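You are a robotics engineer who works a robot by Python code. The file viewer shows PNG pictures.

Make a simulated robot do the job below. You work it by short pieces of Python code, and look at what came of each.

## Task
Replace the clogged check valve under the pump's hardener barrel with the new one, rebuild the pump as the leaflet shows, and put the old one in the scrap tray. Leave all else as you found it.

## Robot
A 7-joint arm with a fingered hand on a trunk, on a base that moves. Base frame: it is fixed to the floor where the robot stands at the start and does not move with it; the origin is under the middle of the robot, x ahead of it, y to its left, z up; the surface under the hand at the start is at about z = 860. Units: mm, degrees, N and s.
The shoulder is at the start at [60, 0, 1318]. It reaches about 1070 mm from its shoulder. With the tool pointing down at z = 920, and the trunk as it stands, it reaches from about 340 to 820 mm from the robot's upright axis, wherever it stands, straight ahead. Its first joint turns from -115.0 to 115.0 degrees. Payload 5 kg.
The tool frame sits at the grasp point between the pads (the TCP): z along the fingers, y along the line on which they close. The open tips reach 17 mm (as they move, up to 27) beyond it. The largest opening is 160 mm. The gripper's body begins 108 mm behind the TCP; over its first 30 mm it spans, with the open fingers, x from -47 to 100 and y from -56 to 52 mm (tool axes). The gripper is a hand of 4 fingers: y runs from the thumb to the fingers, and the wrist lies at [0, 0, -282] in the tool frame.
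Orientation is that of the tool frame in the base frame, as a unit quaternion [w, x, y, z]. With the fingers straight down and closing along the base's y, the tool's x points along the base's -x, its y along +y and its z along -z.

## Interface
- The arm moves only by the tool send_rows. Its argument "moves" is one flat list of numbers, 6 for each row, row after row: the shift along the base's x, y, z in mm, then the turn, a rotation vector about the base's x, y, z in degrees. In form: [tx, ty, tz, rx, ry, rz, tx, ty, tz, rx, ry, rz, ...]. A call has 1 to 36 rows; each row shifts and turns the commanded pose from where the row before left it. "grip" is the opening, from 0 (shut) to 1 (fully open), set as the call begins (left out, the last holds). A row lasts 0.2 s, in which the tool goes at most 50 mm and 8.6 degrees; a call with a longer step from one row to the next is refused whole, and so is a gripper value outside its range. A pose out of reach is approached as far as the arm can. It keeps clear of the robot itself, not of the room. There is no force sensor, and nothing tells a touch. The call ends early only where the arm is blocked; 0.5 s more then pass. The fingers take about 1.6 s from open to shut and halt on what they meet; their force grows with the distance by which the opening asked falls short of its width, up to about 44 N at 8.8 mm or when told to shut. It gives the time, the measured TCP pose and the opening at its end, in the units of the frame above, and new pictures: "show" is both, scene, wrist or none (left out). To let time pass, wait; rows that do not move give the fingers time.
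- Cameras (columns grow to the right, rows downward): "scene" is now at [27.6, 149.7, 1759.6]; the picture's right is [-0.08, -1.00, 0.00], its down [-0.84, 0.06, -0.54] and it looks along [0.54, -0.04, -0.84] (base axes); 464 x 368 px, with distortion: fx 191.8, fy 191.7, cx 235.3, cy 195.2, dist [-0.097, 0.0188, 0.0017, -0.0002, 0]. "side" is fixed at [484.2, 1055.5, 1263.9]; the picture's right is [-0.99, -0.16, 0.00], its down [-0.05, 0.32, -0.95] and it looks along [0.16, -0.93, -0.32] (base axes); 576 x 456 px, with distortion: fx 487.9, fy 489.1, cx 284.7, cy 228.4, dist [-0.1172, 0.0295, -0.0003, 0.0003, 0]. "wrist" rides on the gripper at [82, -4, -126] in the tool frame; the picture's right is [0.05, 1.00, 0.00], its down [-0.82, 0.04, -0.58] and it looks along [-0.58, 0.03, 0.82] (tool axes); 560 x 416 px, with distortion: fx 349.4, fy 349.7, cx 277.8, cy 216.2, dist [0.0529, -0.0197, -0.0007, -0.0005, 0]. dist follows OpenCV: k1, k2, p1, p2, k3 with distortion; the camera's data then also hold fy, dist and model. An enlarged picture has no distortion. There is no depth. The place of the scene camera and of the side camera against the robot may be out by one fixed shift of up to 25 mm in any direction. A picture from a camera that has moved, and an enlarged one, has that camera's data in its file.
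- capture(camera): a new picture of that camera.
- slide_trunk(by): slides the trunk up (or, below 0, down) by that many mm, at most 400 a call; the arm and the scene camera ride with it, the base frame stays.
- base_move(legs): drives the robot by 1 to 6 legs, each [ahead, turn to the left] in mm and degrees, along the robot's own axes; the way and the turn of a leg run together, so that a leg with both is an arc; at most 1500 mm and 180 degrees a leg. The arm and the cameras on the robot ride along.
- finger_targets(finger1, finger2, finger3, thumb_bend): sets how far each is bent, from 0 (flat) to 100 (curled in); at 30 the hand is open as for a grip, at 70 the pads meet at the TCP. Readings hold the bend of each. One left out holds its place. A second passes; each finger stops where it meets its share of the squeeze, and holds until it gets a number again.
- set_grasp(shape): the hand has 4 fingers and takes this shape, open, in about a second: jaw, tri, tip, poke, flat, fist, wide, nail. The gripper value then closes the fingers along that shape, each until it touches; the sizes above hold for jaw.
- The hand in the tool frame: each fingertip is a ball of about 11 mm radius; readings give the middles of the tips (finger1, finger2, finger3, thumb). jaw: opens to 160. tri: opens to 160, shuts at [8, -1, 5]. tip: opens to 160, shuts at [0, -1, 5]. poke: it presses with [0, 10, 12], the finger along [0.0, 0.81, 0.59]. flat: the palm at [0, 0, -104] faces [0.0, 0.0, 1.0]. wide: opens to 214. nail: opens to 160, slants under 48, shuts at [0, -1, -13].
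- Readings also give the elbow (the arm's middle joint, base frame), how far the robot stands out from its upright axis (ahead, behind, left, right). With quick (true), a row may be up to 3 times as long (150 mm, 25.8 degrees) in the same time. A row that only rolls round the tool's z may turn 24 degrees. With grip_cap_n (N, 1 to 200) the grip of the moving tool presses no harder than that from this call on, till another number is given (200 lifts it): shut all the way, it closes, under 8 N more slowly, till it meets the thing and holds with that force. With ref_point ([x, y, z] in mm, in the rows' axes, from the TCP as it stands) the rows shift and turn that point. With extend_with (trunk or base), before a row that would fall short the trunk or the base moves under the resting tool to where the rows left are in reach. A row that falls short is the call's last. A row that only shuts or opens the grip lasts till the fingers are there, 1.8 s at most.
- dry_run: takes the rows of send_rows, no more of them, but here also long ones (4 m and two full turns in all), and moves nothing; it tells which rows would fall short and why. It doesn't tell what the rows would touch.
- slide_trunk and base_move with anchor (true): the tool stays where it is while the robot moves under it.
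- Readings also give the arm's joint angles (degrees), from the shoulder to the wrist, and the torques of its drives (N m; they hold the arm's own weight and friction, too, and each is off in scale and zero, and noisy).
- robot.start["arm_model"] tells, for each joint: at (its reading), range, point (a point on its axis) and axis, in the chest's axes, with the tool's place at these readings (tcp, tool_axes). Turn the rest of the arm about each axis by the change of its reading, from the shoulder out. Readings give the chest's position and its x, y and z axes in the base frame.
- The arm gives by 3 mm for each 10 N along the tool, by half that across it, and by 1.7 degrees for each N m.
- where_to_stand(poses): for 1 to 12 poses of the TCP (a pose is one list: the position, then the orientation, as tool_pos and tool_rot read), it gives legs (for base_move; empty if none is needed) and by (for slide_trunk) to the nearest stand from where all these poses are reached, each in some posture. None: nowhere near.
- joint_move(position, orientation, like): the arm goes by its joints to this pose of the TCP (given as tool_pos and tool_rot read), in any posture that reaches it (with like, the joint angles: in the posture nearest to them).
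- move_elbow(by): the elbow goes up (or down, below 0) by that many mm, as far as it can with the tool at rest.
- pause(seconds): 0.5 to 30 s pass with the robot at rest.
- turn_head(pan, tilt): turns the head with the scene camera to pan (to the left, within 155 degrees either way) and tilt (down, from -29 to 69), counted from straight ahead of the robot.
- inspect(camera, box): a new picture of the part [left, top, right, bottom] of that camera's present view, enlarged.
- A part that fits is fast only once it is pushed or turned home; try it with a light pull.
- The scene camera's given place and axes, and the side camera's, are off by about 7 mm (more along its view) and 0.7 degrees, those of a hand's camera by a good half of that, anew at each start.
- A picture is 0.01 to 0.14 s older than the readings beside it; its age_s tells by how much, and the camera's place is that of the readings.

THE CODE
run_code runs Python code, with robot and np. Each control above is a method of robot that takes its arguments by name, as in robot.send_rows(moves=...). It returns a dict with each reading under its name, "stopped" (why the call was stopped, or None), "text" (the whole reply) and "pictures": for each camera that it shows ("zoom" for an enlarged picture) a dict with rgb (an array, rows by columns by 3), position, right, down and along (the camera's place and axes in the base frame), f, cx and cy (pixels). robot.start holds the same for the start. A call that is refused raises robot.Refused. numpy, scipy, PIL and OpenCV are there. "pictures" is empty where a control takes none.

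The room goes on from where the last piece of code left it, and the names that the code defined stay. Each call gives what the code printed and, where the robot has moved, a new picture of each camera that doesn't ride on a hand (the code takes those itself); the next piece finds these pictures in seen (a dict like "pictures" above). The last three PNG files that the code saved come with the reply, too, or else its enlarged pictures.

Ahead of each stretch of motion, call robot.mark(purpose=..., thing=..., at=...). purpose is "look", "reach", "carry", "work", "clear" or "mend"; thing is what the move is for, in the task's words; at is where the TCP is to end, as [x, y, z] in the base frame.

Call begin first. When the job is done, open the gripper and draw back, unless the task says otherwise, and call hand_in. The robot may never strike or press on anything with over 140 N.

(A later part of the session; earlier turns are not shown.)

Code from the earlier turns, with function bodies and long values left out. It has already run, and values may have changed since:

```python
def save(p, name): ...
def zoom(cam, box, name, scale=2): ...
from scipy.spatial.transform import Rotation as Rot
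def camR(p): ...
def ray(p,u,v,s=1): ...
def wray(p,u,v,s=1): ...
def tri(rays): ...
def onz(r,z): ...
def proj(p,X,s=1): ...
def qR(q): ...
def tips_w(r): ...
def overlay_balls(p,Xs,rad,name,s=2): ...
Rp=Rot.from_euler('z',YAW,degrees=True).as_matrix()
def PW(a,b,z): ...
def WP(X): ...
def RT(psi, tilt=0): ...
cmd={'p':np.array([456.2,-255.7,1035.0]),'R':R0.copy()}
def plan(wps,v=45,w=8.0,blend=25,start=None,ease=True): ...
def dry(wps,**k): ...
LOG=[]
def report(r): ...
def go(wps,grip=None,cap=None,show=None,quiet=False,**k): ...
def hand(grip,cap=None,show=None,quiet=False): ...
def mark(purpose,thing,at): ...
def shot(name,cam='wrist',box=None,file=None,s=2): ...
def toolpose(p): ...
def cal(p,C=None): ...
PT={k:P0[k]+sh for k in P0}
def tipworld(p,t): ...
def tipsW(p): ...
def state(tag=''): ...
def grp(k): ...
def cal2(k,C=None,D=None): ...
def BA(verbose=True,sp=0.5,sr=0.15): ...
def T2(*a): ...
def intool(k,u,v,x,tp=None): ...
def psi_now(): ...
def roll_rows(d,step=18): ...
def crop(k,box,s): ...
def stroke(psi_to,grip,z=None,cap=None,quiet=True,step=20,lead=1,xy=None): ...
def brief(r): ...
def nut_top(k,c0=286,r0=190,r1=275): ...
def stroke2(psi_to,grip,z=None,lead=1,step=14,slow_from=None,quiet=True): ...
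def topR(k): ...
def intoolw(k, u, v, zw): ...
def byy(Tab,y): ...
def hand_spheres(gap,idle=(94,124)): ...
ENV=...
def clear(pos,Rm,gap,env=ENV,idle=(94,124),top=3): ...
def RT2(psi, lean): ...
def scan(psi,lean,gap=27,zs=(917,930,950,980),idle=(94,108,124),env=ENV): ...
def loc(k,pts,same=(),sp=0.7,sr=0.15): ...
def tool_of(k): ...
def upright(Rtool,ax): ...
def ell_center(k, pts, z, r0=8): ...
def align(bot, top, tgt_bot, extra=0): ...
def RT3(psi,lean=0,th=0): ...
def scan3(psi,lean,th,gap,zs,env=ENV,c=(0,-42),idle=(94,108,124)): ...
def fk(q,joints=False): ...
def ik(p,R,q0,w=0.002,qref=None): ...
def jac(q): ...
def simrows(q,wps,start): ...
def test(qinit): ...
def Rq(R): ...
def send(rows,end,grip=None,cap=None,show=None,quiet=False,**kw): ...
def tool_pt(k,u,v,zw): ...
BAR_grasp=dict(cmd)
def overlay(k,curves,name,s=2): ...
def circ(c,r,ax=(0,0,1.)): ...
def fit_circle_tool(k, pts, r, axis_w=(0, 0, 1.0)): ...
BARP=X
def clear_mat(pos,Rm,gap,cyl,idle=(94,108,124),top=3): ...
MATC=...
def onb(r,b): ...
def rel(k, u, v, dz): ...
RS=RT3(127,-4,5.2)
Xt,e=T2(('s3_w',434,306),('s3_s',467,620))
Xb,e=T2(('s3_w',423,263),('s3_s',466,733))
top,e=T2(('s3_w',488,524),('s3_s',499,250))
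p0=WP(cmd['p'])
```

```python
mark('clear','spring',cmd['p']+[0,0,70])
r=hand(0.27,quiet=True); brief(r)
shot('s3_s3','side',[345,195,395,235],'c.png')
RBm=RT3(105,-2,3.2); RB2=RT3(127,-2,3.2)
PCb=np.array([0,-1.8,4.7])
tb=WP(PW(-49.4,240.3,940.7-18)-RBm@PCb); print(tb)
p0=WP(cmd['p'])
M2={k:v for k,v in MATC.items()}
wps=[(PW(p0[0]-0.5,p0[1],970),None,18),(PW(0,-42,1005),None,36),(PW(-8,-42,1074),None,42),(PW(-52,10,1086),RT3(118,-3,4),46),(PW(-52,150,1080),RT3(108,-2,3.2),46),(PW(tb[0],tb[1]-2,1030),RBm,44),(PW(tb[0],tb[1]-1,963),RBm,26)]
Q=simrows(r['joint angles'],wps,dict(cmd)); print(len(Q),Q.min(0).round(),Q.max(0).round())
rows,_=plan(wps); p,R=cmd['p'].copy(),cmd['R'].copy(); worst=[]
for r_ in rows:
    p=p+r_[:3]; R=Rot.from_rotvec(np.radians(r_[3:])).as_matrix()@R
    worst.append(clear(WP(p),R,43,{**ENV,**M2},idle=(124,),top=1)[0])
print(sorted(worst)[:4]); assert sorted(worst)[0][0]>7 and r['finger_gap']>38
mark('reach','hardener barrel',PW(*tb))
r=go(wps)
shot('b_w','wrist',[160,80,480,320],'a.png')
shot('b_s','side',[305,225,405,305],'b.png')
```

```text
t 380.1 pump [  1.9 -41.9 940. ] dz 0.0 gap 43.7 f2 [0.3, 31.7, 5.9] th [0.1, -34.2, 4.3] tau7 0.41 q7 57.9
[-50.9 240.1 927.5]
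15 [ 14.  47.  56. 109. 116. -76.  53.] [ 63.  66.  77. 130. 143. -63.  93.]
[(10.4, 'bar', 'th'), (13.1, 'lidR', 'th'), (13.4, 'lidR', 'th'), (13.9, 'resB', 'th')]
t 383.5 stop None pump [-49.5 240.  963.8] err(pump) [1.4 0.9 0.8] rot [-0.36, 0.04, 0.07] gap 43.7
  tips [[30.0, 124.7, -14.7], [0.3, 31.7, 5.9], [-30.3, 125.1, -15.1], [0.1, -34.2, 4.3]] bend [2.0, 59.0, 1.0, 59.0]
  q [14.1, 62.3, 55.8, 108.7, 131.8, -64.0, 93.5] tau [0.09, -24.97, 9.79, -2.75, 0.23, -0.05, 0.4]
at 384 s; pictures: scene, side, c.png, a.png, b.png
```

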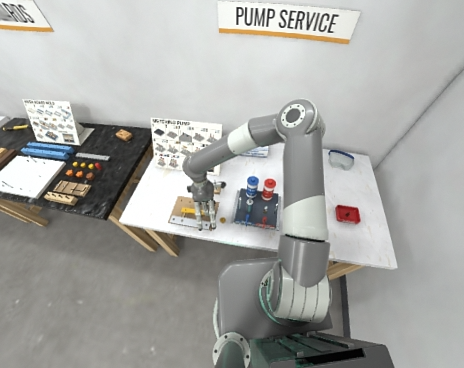

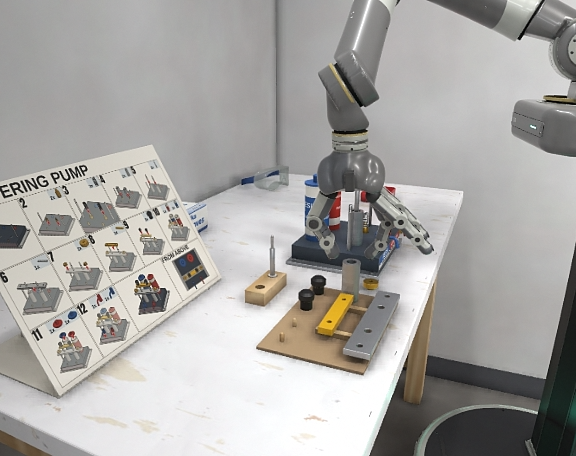

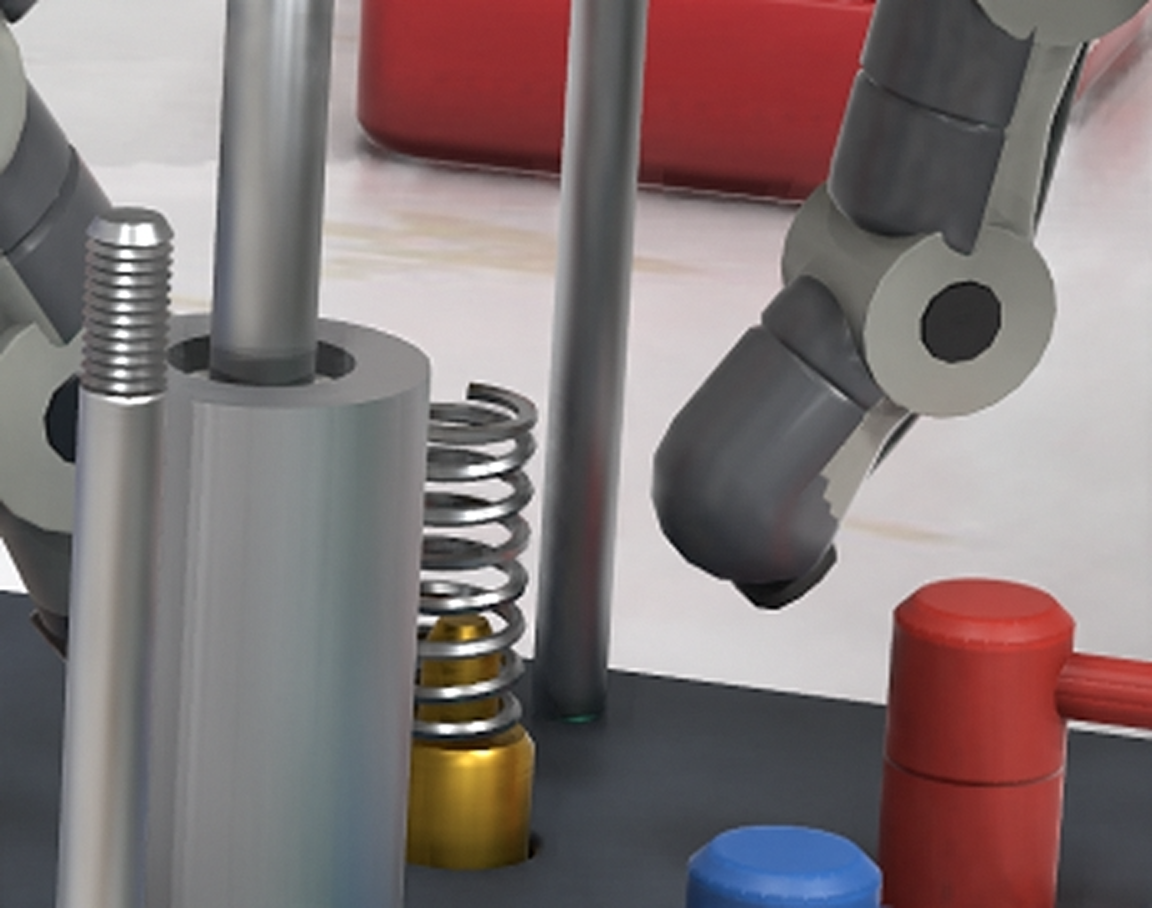

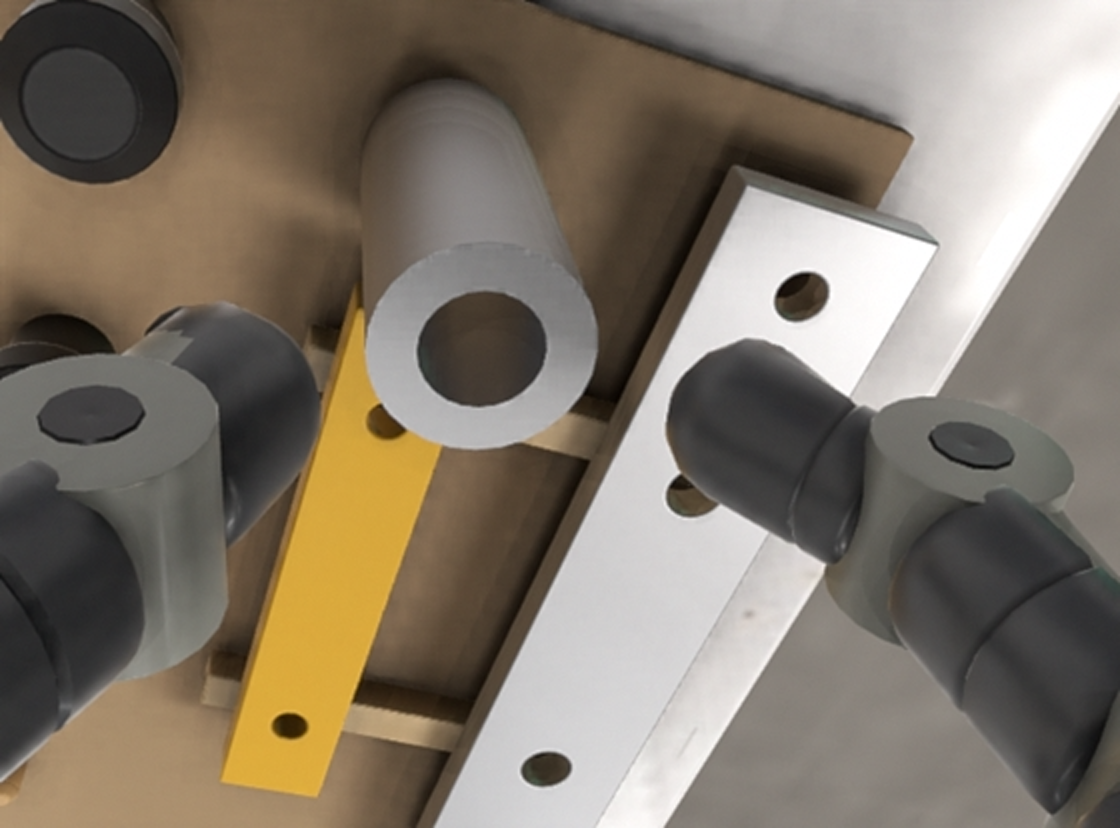

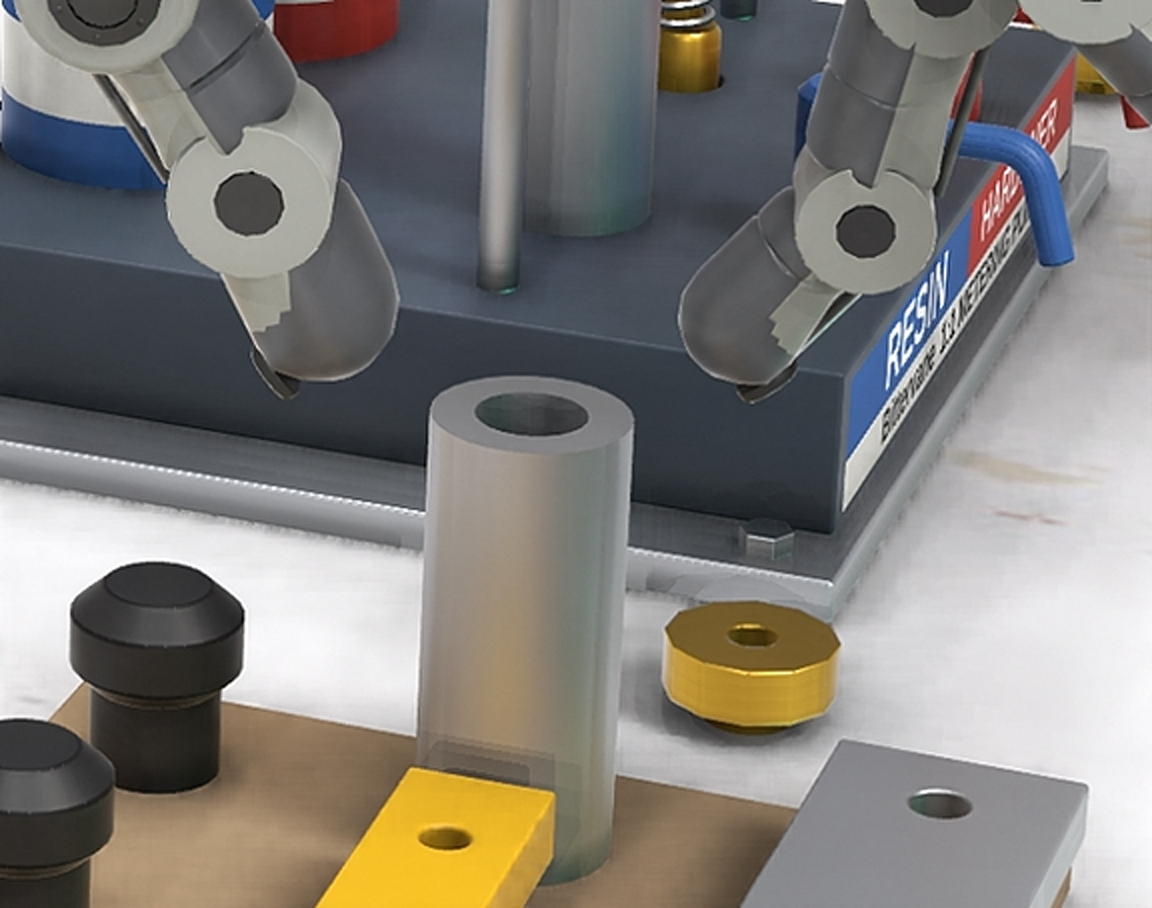

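```python
X,e=T2(('b_w',482,349),('b_s',531,413)); print(WP(X),e)
tp,Rm=tool_of('b_w'); print('tcp(pic)',WP(tp),'cmd',WP(cmd['p']))
for z in (963.0,963.8,964.5):
    t_,w_=rel('b_w',482,349,940.7-z); print(z,w_,'axis at pinch in tool',Rm.T@(Rp@np.array([w_[0],w_[1],-4.7])))
print(fit_circle_tool('b_w',[(365,350),(385,285),(430,252),(482,242),(540,256),(582,298),(598,350),(570,415),(482,450),(400,420)],16))
# knob, plate holes and yoke holes from this picture, for later
c,rr=ell_center('b_w',[(22,100),(45,56),(80,47),(120,64),(138,105),(118,148),(82,161),(42,145)],898.9,9); print('right knob',WP(c),rr)
for nm,u,v,z in [('plate h1',802,296,885),('plate h3',546,768,885),('yoke hR',387,421,886.8),('yoke hL',290,725,886.8)]:
    print(nm,WP(onz(wray(cal2('b_w'),u,v,2),z)))
```

```text
[-48.7 239.8 940.4] [0.5, 0.5]
tcp(pic) [-47.5 240.8 962.8] cmd [-50.9 239.1 963. ]
963.0 [ -0.8  -1.  -22.3] axis at pinch in tool [0.6 0.7 4.8]
963.8 [ -1.   -0.6 -23.1] axis at pinch in tool [0.2 0.8 4.8]
964.5 [ -1.2  -0.3 -23.8] axis at pinch in tool [-0.2  0.9  4.8]
(array([-1.2, -0.3, 23.3]), [-0.15, 0.52, 0.34, -0.03, -0.33, -0.62, 0.12, 0.68, -0.02, -0.62])
right knob [ 13.6 237.2 898.9] 8.7179092573802
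plate h1 [-116.5  238.7  885. ]
plate h3 [-115.7  367.7  885. ]
yoke hR [-50.3 284.8 886.8]
yoke hL [-52.9 367.8 886.8]
at 384 s; pictures: none, as the robot has not moved
```

```python
r=go([(PW(-51.8,239.0,945),None,14),(PW(-51.8,239.0,927.5),None,11)],blend=3)
shot('b_w2','wrist',[160,80,480,320],'a.png')
shot('b_s2','side',[305,225,405,305],'b.png')
```

```text
t 384.7 stop None pump [-53.  240.8 927.8] err(pump) [-1.2  1.8  0.3] rot [-0.36, 0.04, 0.07] gap 43.7
  tips [[30.0, 124.7, -14.7], [0.3, 31.7, 5.9], [-30.3, 125.1, -15.1], [0.1, -34.2, 4.3]] bend [2.0, 59.0, 1.0, 59.0]
  q [12.6, 66.0, 53.4, 107.8, 127.0, -61.7, 94.9] tau [0.43, -25.68, 9.4, -1.79, 0.2, -0.12, 0.52]
at 385 s; pictures: scene, side, a.png, b.png
```

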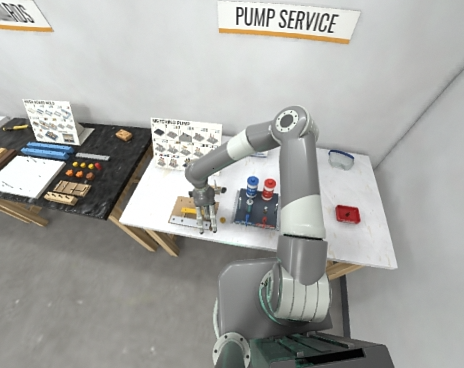

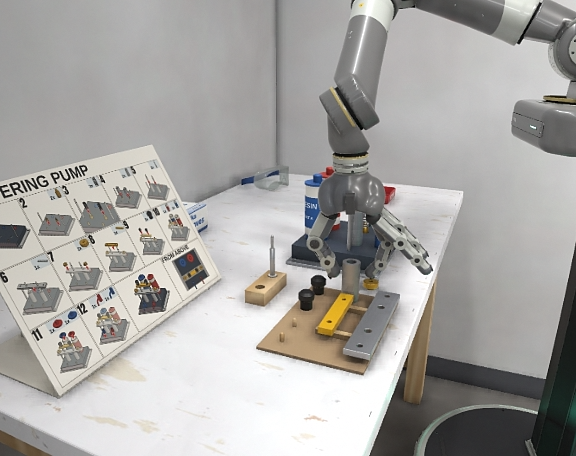

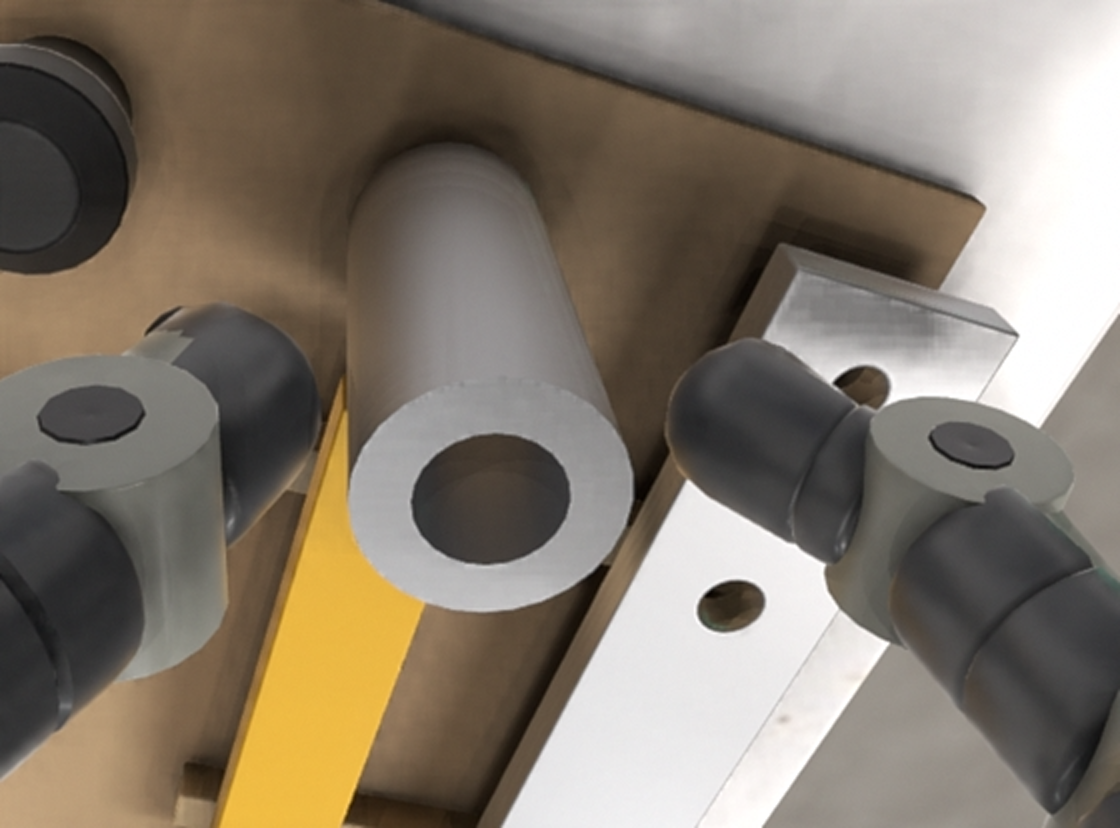

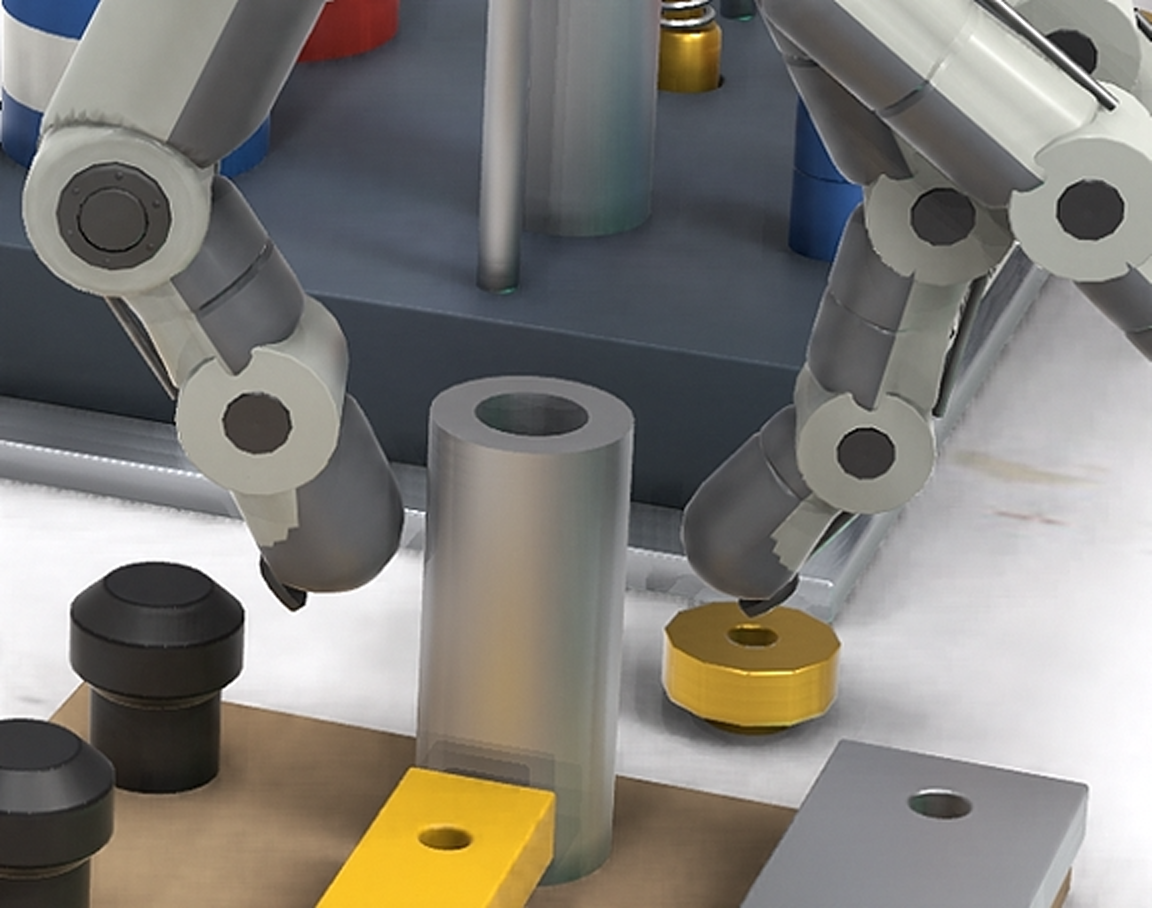

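```python
tp,Rm=tool_of('b_w2')
t_,w_=rel('b_w2',491,498,940.7-927.6); ax=Rm.T@(Rp@np.array([w_[0],w_[1],-4.7])); print(w_,'axis at pinch in tool',ax)
d=Rp.T@(Rm@np.array([ax[0],ax[1]+1.3,0])); print('shift',d)
p0=WP(cmd['p'])
r=go([(PW(p0[0]+d[0],p0[1]+d[1],p0[2]),None,3)],quiet=True)
r=hand(0,42)
B_g2=dict(cmd)
shot('b_w3','wrist',[160,80,480,320],'a.png')
shot('b_s3','side',[305,225,405,305],'b.png')
```

```text
[ 1.5 -0.3 13.1] axis at pinch in tool [ 0.5 -1.7  4.6]
shift [ 0.5 -0.4  0. ]
t 386.4 stop None pump [-52.8 240.9 927.7] err(pump) [-1.5  2.3  0.2] rot [-0.2, 0.08, 0.06] gap 27.2
  tips [[29.8, 113.3, -7.0], [0.3, 21.2, 4.7], [-30.5, 112.3, -6.0], [0.4, -25.4, 2.6]] bend [12.0, 65.0, 12.0, 63.0]
  q [12.7, 66.0, 53.3, 107.8, 127.0, -61.7, 94.9] tau [-0.45, -25.61, 10.13, -2.15, 0.23, -0.22, 0.35]
at 386 s; pictures: scene, side, a.png, b.png
```

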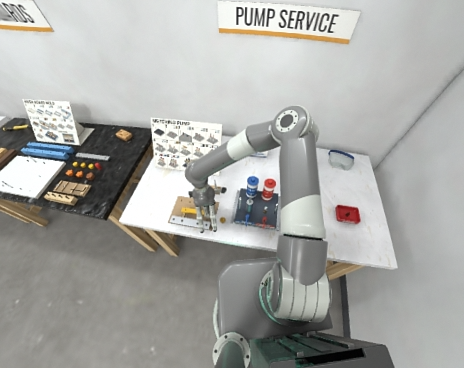

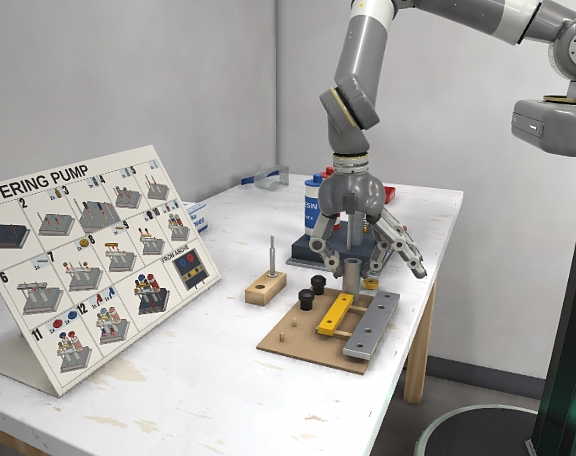

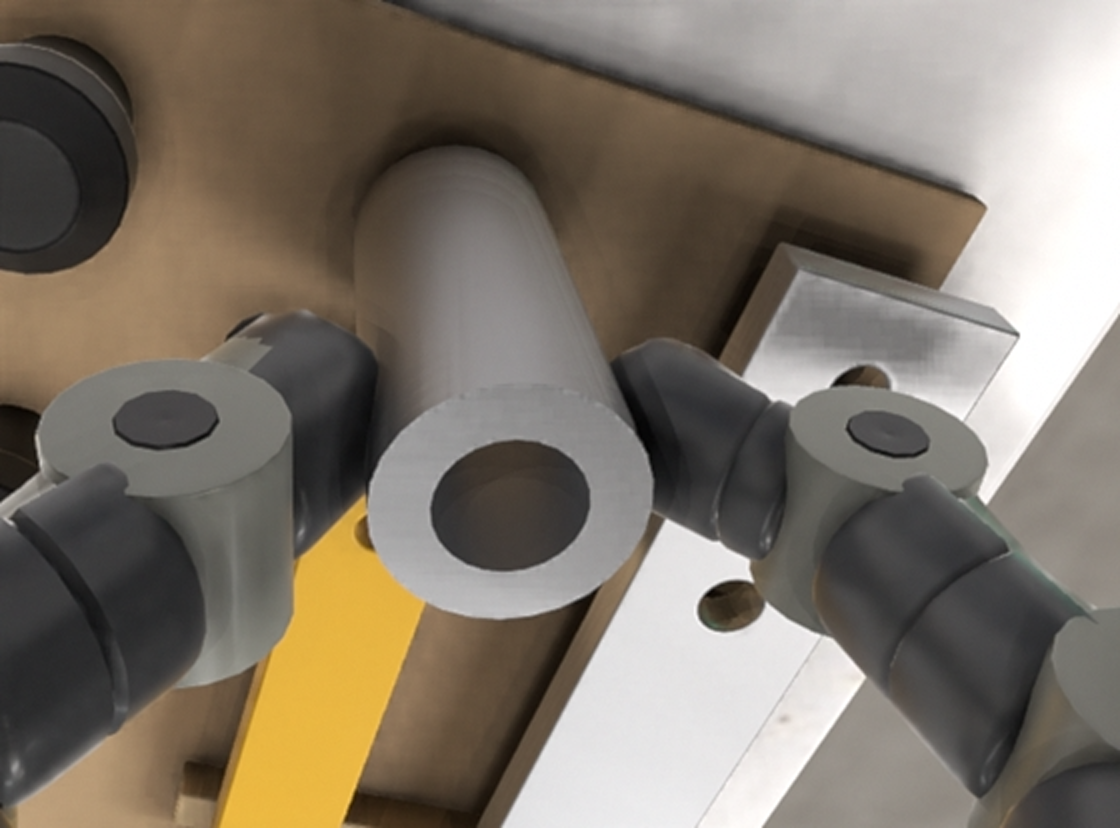

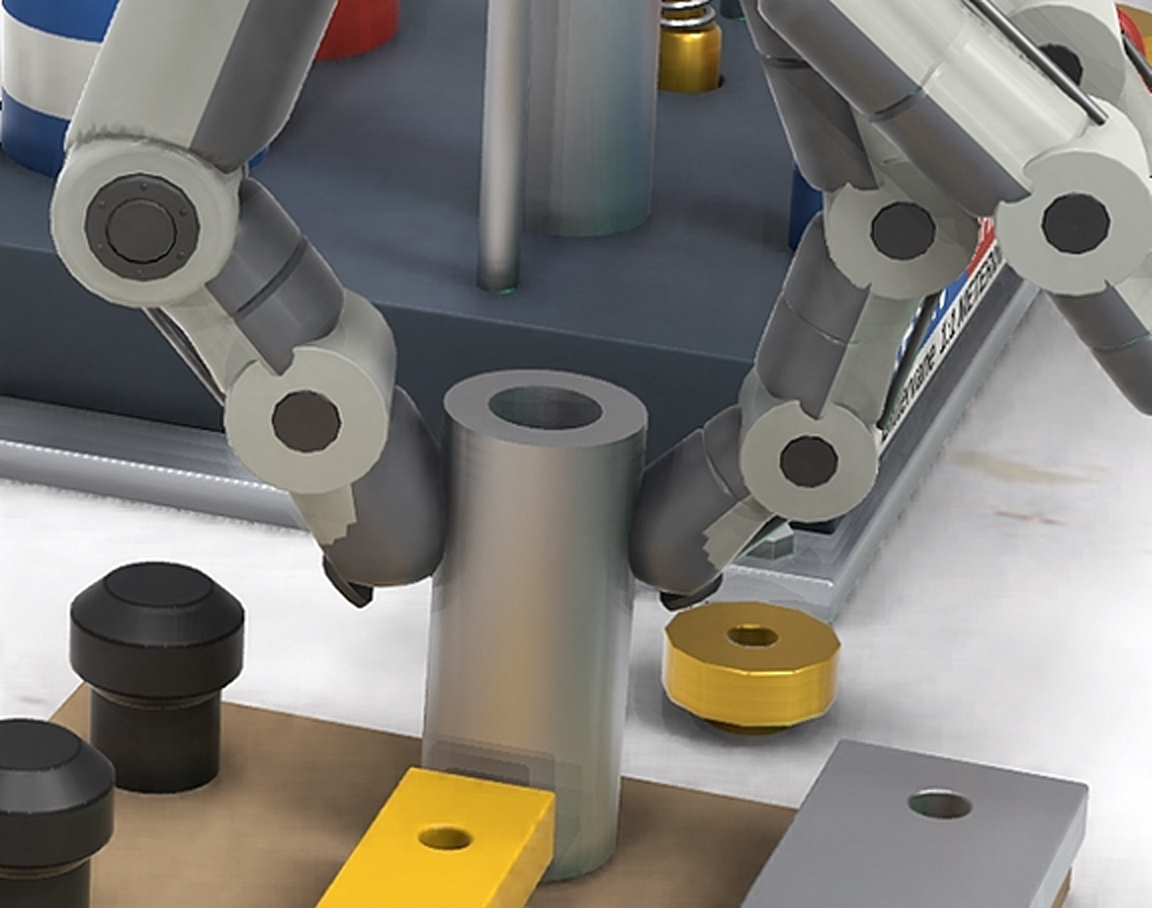

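```python
p0=WP(cmd['p'])
mark('carry','hardener barrel',PW(-1,-42.5,961))
r=go([(PW(p0[0],p0[1],p0[2]+22),None,8)])
shot('b_w4','wrist',[160,80,480,320],'a.png')
shot('b_s4','side',[305,215,405,295],'b.png')
```

```text
t 387.5 stop None pump [-52.6 239.4 947.9] err(pump) [-1.3  0.8 -1.6] rot [-0.26, -0.02, 0.07] gap 27.0
  tips [[29.9, 95.4, 5.4], [0.3, 21.2, 4.7], [-29.7, 94.0, 4.5], [0.4, -25.4, 2.6]] bend [26.0, 65.0, 27.0, 63.0]
  q [13.4, 63.5, 54.7, 108.8, 129.6, -62.7, 94.2] tau [0.15, -25.52, 10.11, -3.16, 0.26, -0.23, 0.45]
at 388 s; pictures: scene, side, a.png, b.png
```

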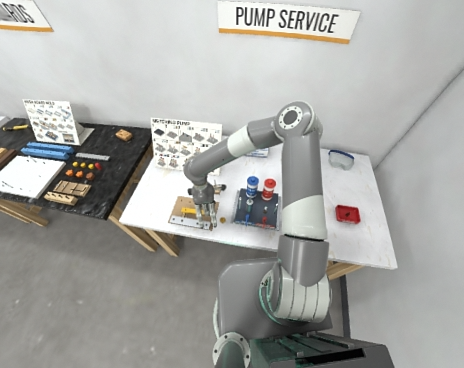

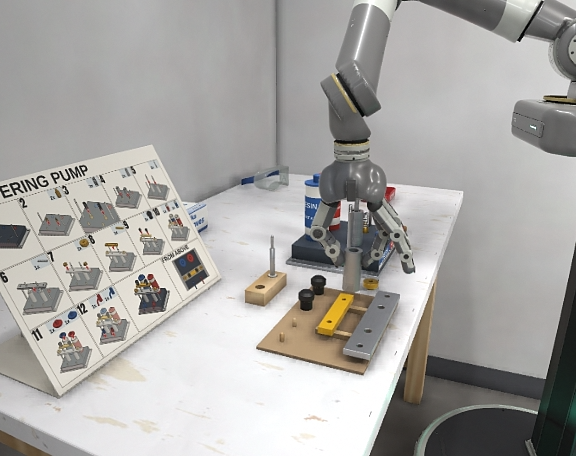

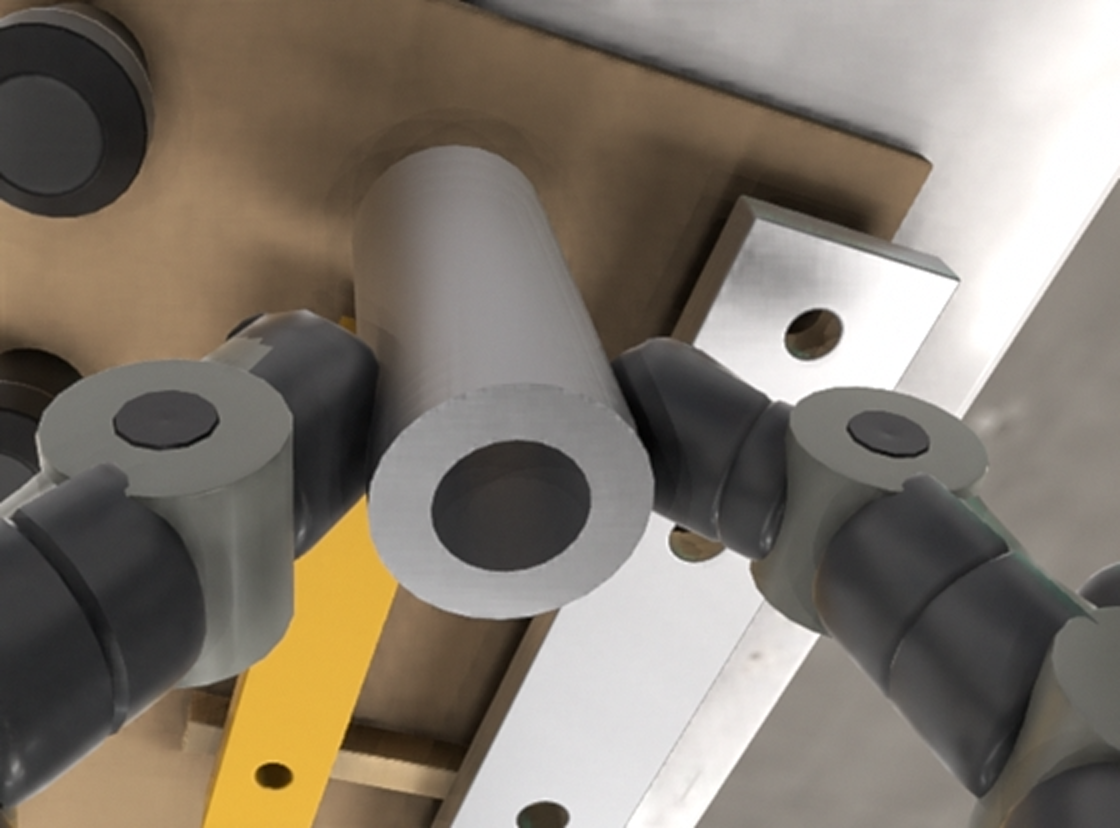

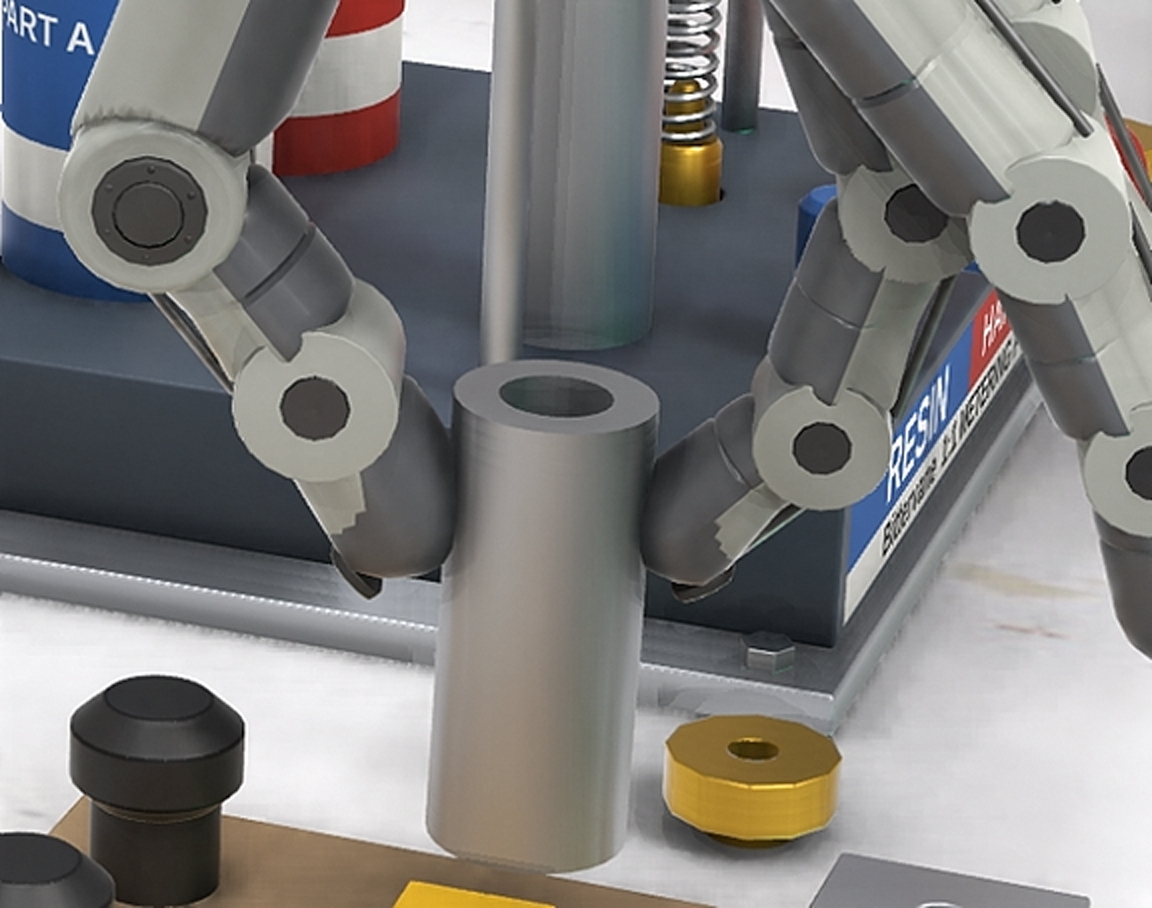

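```python
PT['barTop0']=PW(-49.0,240.0,940.6)
top,e=T2(('b_w4',511,505),('b_s4',557,396)); print('top',WP(top),e)
zt=WP(top)[2]
for dz in (74.5,75.4,76.3):
    c,rr=ell_center('b_w4',[(353,245),(358,215),(372,188),(410,156),(455,145),(500,157),(528,186)],zt-dz,16); print(dz,WP(c),round(rr,2),proj(cal2('b_s4'),c,2))
c,rr=ell_center('b_w4',[(353,245),(358,215),(372,188),(410,156),(455,145),(500,157),(528,186)],zt-75.4,16)
print('side bottom',onb(wray(cal2('b_s4'),526,833,2),WP(c)[1]))
tp,Rm=tool_of('b_w4'); bt_t=Rm.T@(top-tp); bb_t=Rm.T@(c-tp); print(bt_t,bb_t)
ax=(bt_t-bb_t)/np.linalg.norm(bt_t-bb_t); print('tilt at RB2',np.degrees(Rp.T@RB2@ax))
```

```text
top [-51.6 238.9 962.6] [0.5, 0.5]
74.5 [-49.5 239.3 888.1] 15.38 [[519.3 829.1]]
75.4 [-49.7 239.6 887.2] 15.46 [[519.5 835.3]]
76.3 [-49.9 240.  886.3] 15.53 [[519.8 841.5]]
side bottom [-50.8 239.6 887.8]
[  0.9   2.1 -13.7] [-2.5 -4.1 61.4]
tilt at RB2 [-0.9 -1.4 57.3]
at 388 s; pictures: none, as the robot has not moved
```

```python
bb_t=Rm.T@(PW(-50.1,239.6,887.3)-tp)
RB3=RT3(127,-2,4.3)
tg=WP(PW(0.0,-41.9,953)-RB3@bb_t); print(tg,'tilt',np.degrees(Rp.T@RB3@((bt_t-bb_t)/75.3)))
p0=WP(cmd['p'])
wps=[(PW(p0[0],p0[1],990),None,22),(PW(-55,205,1075),RT3(108,-2,3.4),36),(PW(-58,120,1090),RT3(113,-2,3.7),38),(PW(-56,5,1090),RT3(122,-2,4.1),38),(PW(tg[0]-3,tg[1]-1,1080),RB3,32),(PW(tg[0],tg[1]-0.7,1040),RB3,24),(PW(tg[0],tg[1]-0.7,tg[2]),RB3,16)]
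Q=simrows(r['joint angles'],wps,dict(cmd)); print(len(Q),Q.min(0).round(),Q.max(0).round())
rows,_=plan(wps,blend=30); p,R=cmd['p'].copy(),cmd['R'].copy(); worst=[]
for r_ in rows:
    p=p+r_[:3]; R=Rot.from_rotvec(np.radians(r_[3:])).as_matrix()@R
    bb=WP(p+R@bb_t); cb=min((np.hypot(bb[0]-a,bb[1]-b)-rr_-16 if bb[2]<z1+10 else 99,k) for k,(a,b,rr_,z0,z1) in ENV.items())
    worst.append((clear(WP(p),R,28,ENV,idle=(94,),top=1)[0],round(cb[0]),cb[1]))
print(sorted(worst)[:3],sorted(worst,key=lambda w:w[1])[:3]); assert sorted(worst)[0][0][0]>7 and min(w[1] for w in worst)>10
r=go(wps,blend=30)
shot('b_w5','wrist',[160,80,480,320],'a.png')
shot('b_s5','side',[335,165,405,225],'b.png')
shot('b_wf5','wrist',None,'c.png')
```

```text
[   0.9  -41.7 1014.4] tilt [ 0.2 -0.6 57.3]
16 [ 14.  47.  56. 109. 127. -76.  49.] [ 65.  62.  79. 131. 144. -63.  94.]
[((17.9, 'lidR', 'th'), 25, 'tieR'), ((18.2, 'lidR', 'th'), 25, 'tieR'), ((23.3, 'lidR', 'th'), 25, 'tieR')] [((37.2, 'lidR', 'th'), 25, 'tieR'), ((23.3, 'lidR', 'th'), 25, 'tieR'), ((18.2, 'lidR', 'th'), 25, 'tieR')]
t 391.2 stop None pump [   1.5  -41.4 1015.1] err(pump) [0.5 1.1 0.7] rot [-0.1, 0.1, -0.22] gap 27.0
  tips [[29.9, 95.4, 5.4], [0.3, 21.2, 4.7], [-29.7, 94.0, 4.5], [0.4, -25.4, 2.6]] bend [27.0, 65.0, 27.0, 63.0]
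  q [60.7, 60.5, 69.1, 125.2, 126.5, -73.3, 52.3] tau [0.36, -20.81, 10.04, -2.12, 0.08, -0.14, 0.41]
at 391 s; pictures: scene, side, a.png, b.png, c.png
```

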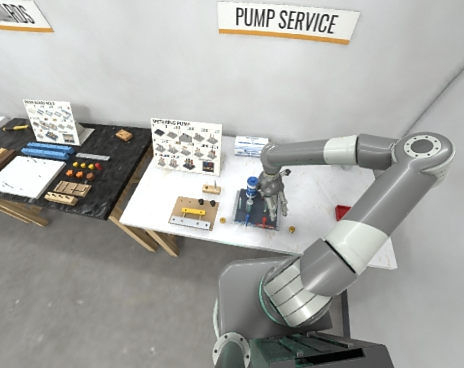

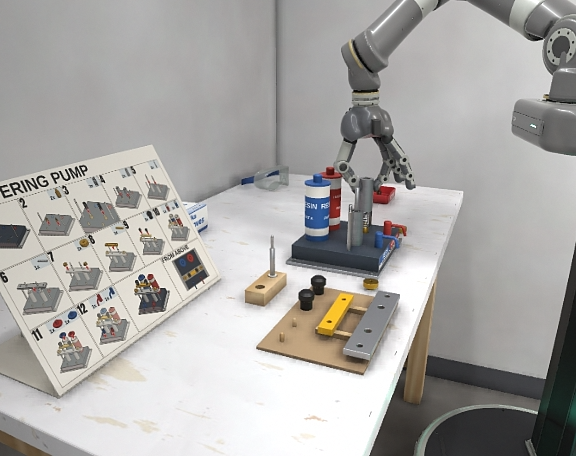

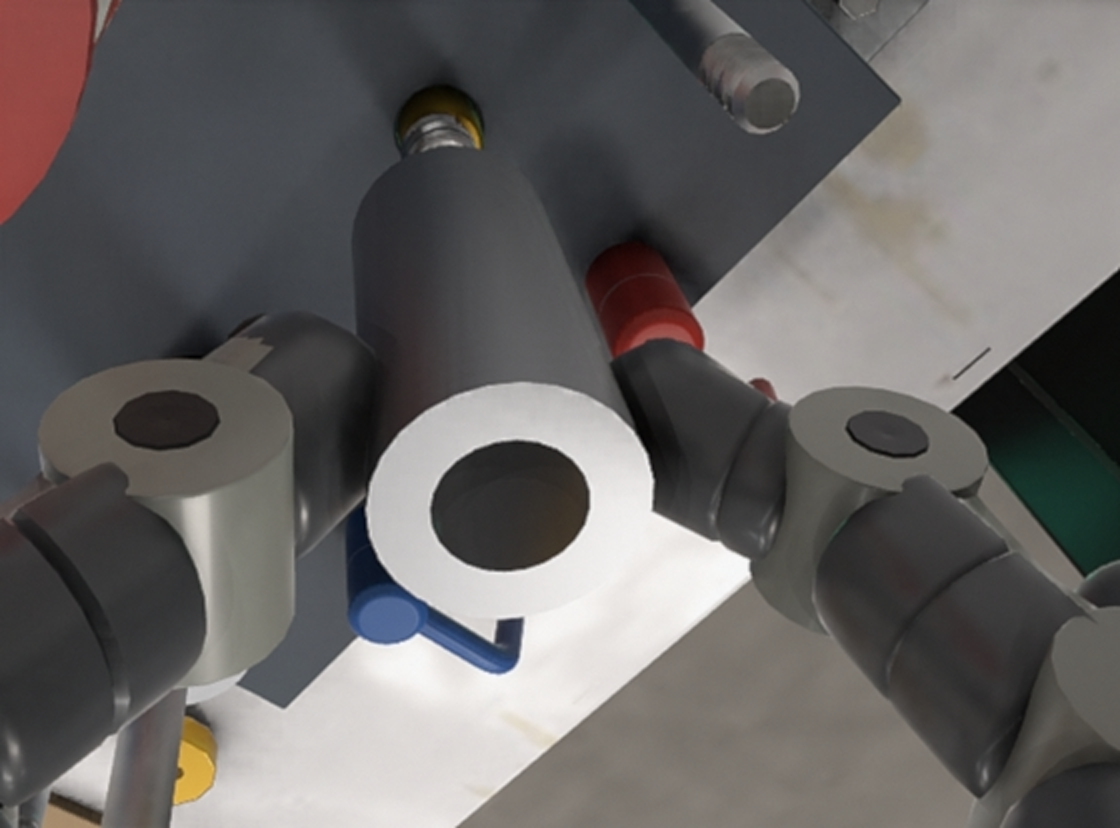

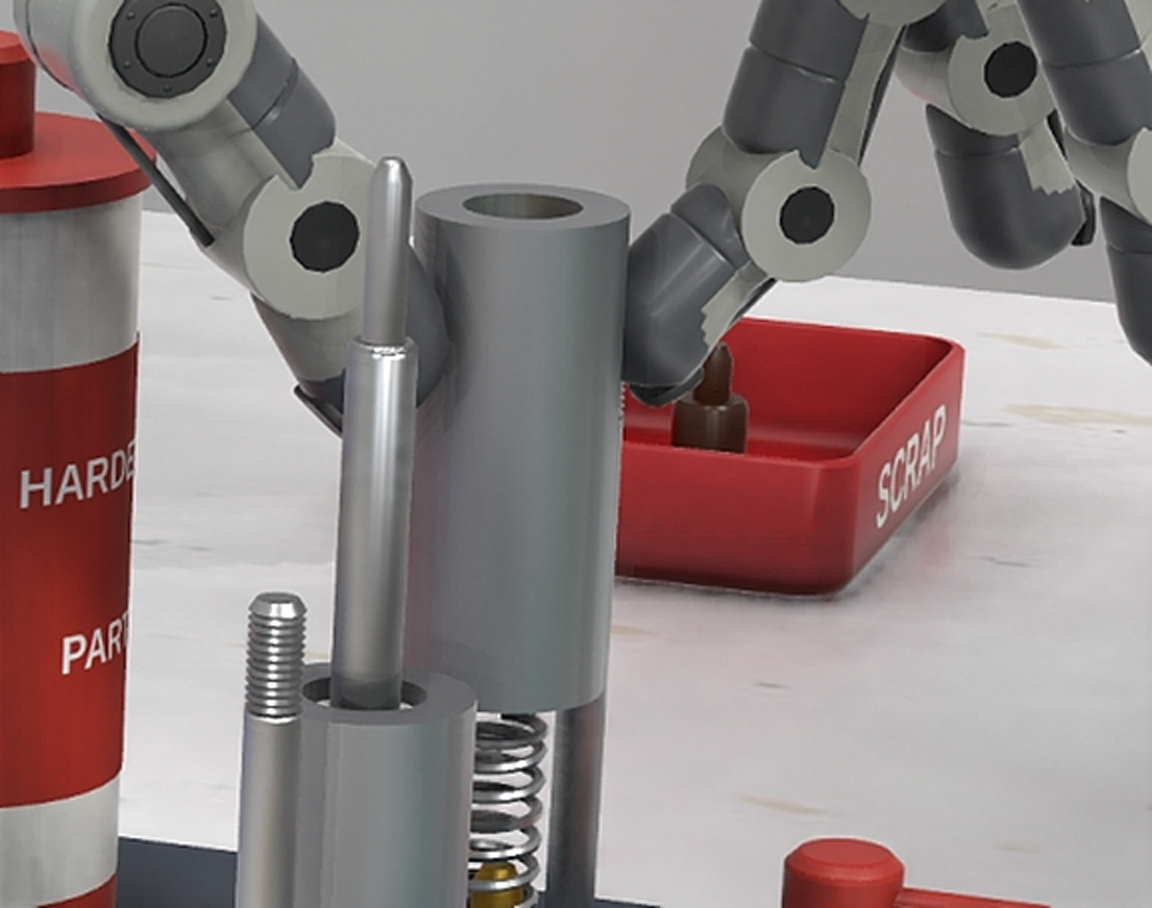

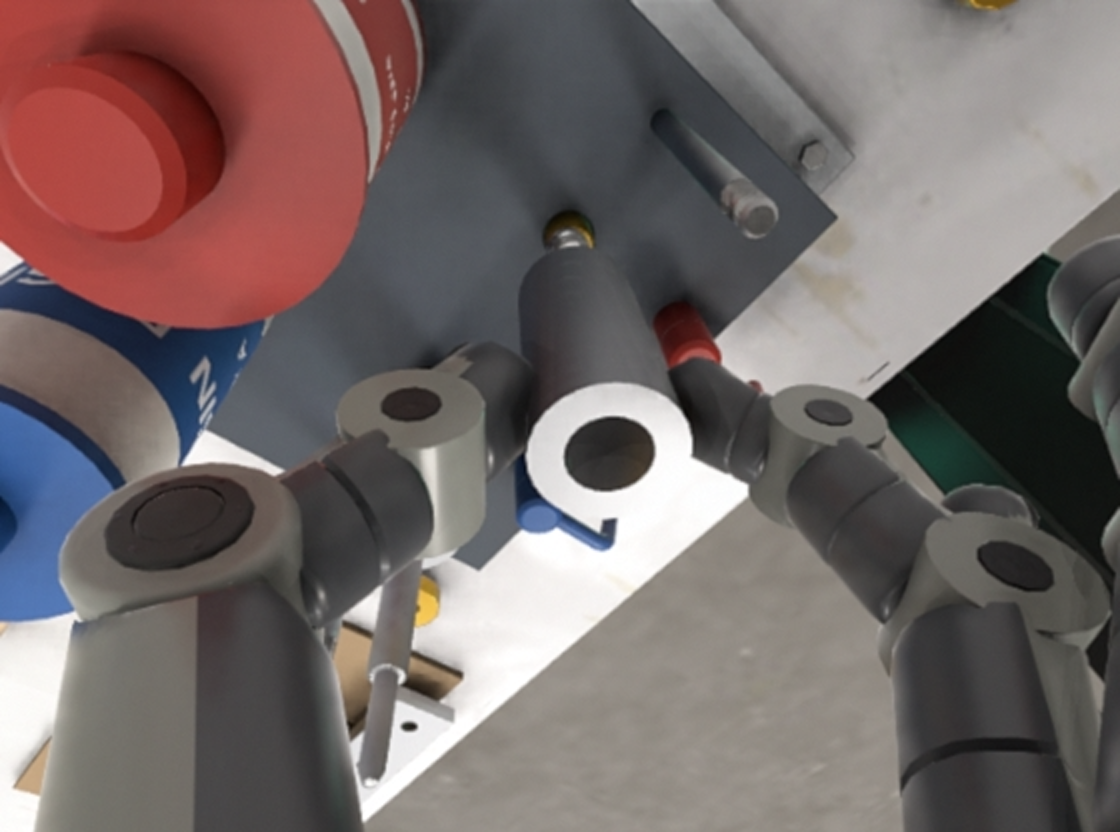

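```python
loc('b_w5',[('nutR',771,102),('spB',387,613),('boltFR',813,155,'b_wf5'),('lidR',83,160,'b_wf5')],same=['b_wf5'])
tp,Rm=tool_of('b_w5'); print('tcp',WP(tp),'cmd',WP(cmd['p']))
top,e=T2(('b_w5',510,505),('b_s5',523,205)); print('top',WP(top),e,'model',WP(tp+Rm@bt_t))
print('bottom model',WP(tp+Rm@bb_t))
c,rr=ell_center('b_w5',[(353,245),(358,215),(372,188),(410,156),(455,145),(500,157),(528,186)],WP(top)[2]-75.4,16); print('bottom wrist',WP(c),rr)
ch,rh=ell_center('b_w5',[(394,135),(400,108),(418,91),(442,85),(466,92),(482,108),(486,130)],899.5,9); print('hole',WP(ch),rh)
# side view: right edges
eR=onb(wray(cal2('b_s5'),606,690,2),-41.9); sR=onb(wray(cal2('b_s5'),547,735,2),-41.9); tR=onb(wray(cal2('b_s5'),631,208,2),-41.9); tL=onb(wray(cal2('b_s5'),415,203,2),-41.9)
print('barrel right edge low',eR,'top edges',tR,tL,'spring right edge',sR)
# spring top as set down
ch2,rh2=ell_center('s3_w2',[(364,315),(371,278),(398,249),(443,235),(488,246),(515,274),(523,305)],899.5,9)
PT['vh2']=PW(-0.3,-41.7,899.5); uv=proj(cal2('s3_w2'),ch2,2)[0]; loc('s3_w2',[('vh2',uv[0],uv[1])])
st,e=T2(('s3_w2',488,525),('s3_s2',463,416)); print('spring top before release',WP(st),e)
overlay('b_s5',[circ(c,15.6),circ(top,15.6),circ(st,7)],'a.png')
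```

```text
loc b_w5 [-0.24, 0.0, 0.02] [0.18, 0.15, -0.03] res [-0.3, -0.39, -0.34, 0.51, 0.28, -0.15, 0.38, 0.05]
tcp [   1.6  -39.3 1013.2] cmd [   0.9  -42.4 1014.4]
top [   2.   -40.2 1027.8] [0.1, 0.1] model [   1.1  -40.2 1027.1]
bottom model [  0.5 -39.4 951.8]
bottom wrist [  1.2 -39.5 952.4] 15.337438626016638
hole [ -1.2 -41.4 899.5] 9.208284259142882
barrel right edge low [-14.8 -41.9 953.8] top edges [ -14.1  -41.9 1028.6] [  18.9  -41.9 1026.2] spring right edge [ -6.1 -41.9 945.5]
loc s3_w2 [-0.78, 1.6, 0.72] [0.05, 0.03, -0.0] res [-0.04, 0.24]
spring top before release [  1.2 -40.8 945.5] [0.0, 0.0]
at 391 s; pictures: a.png
```

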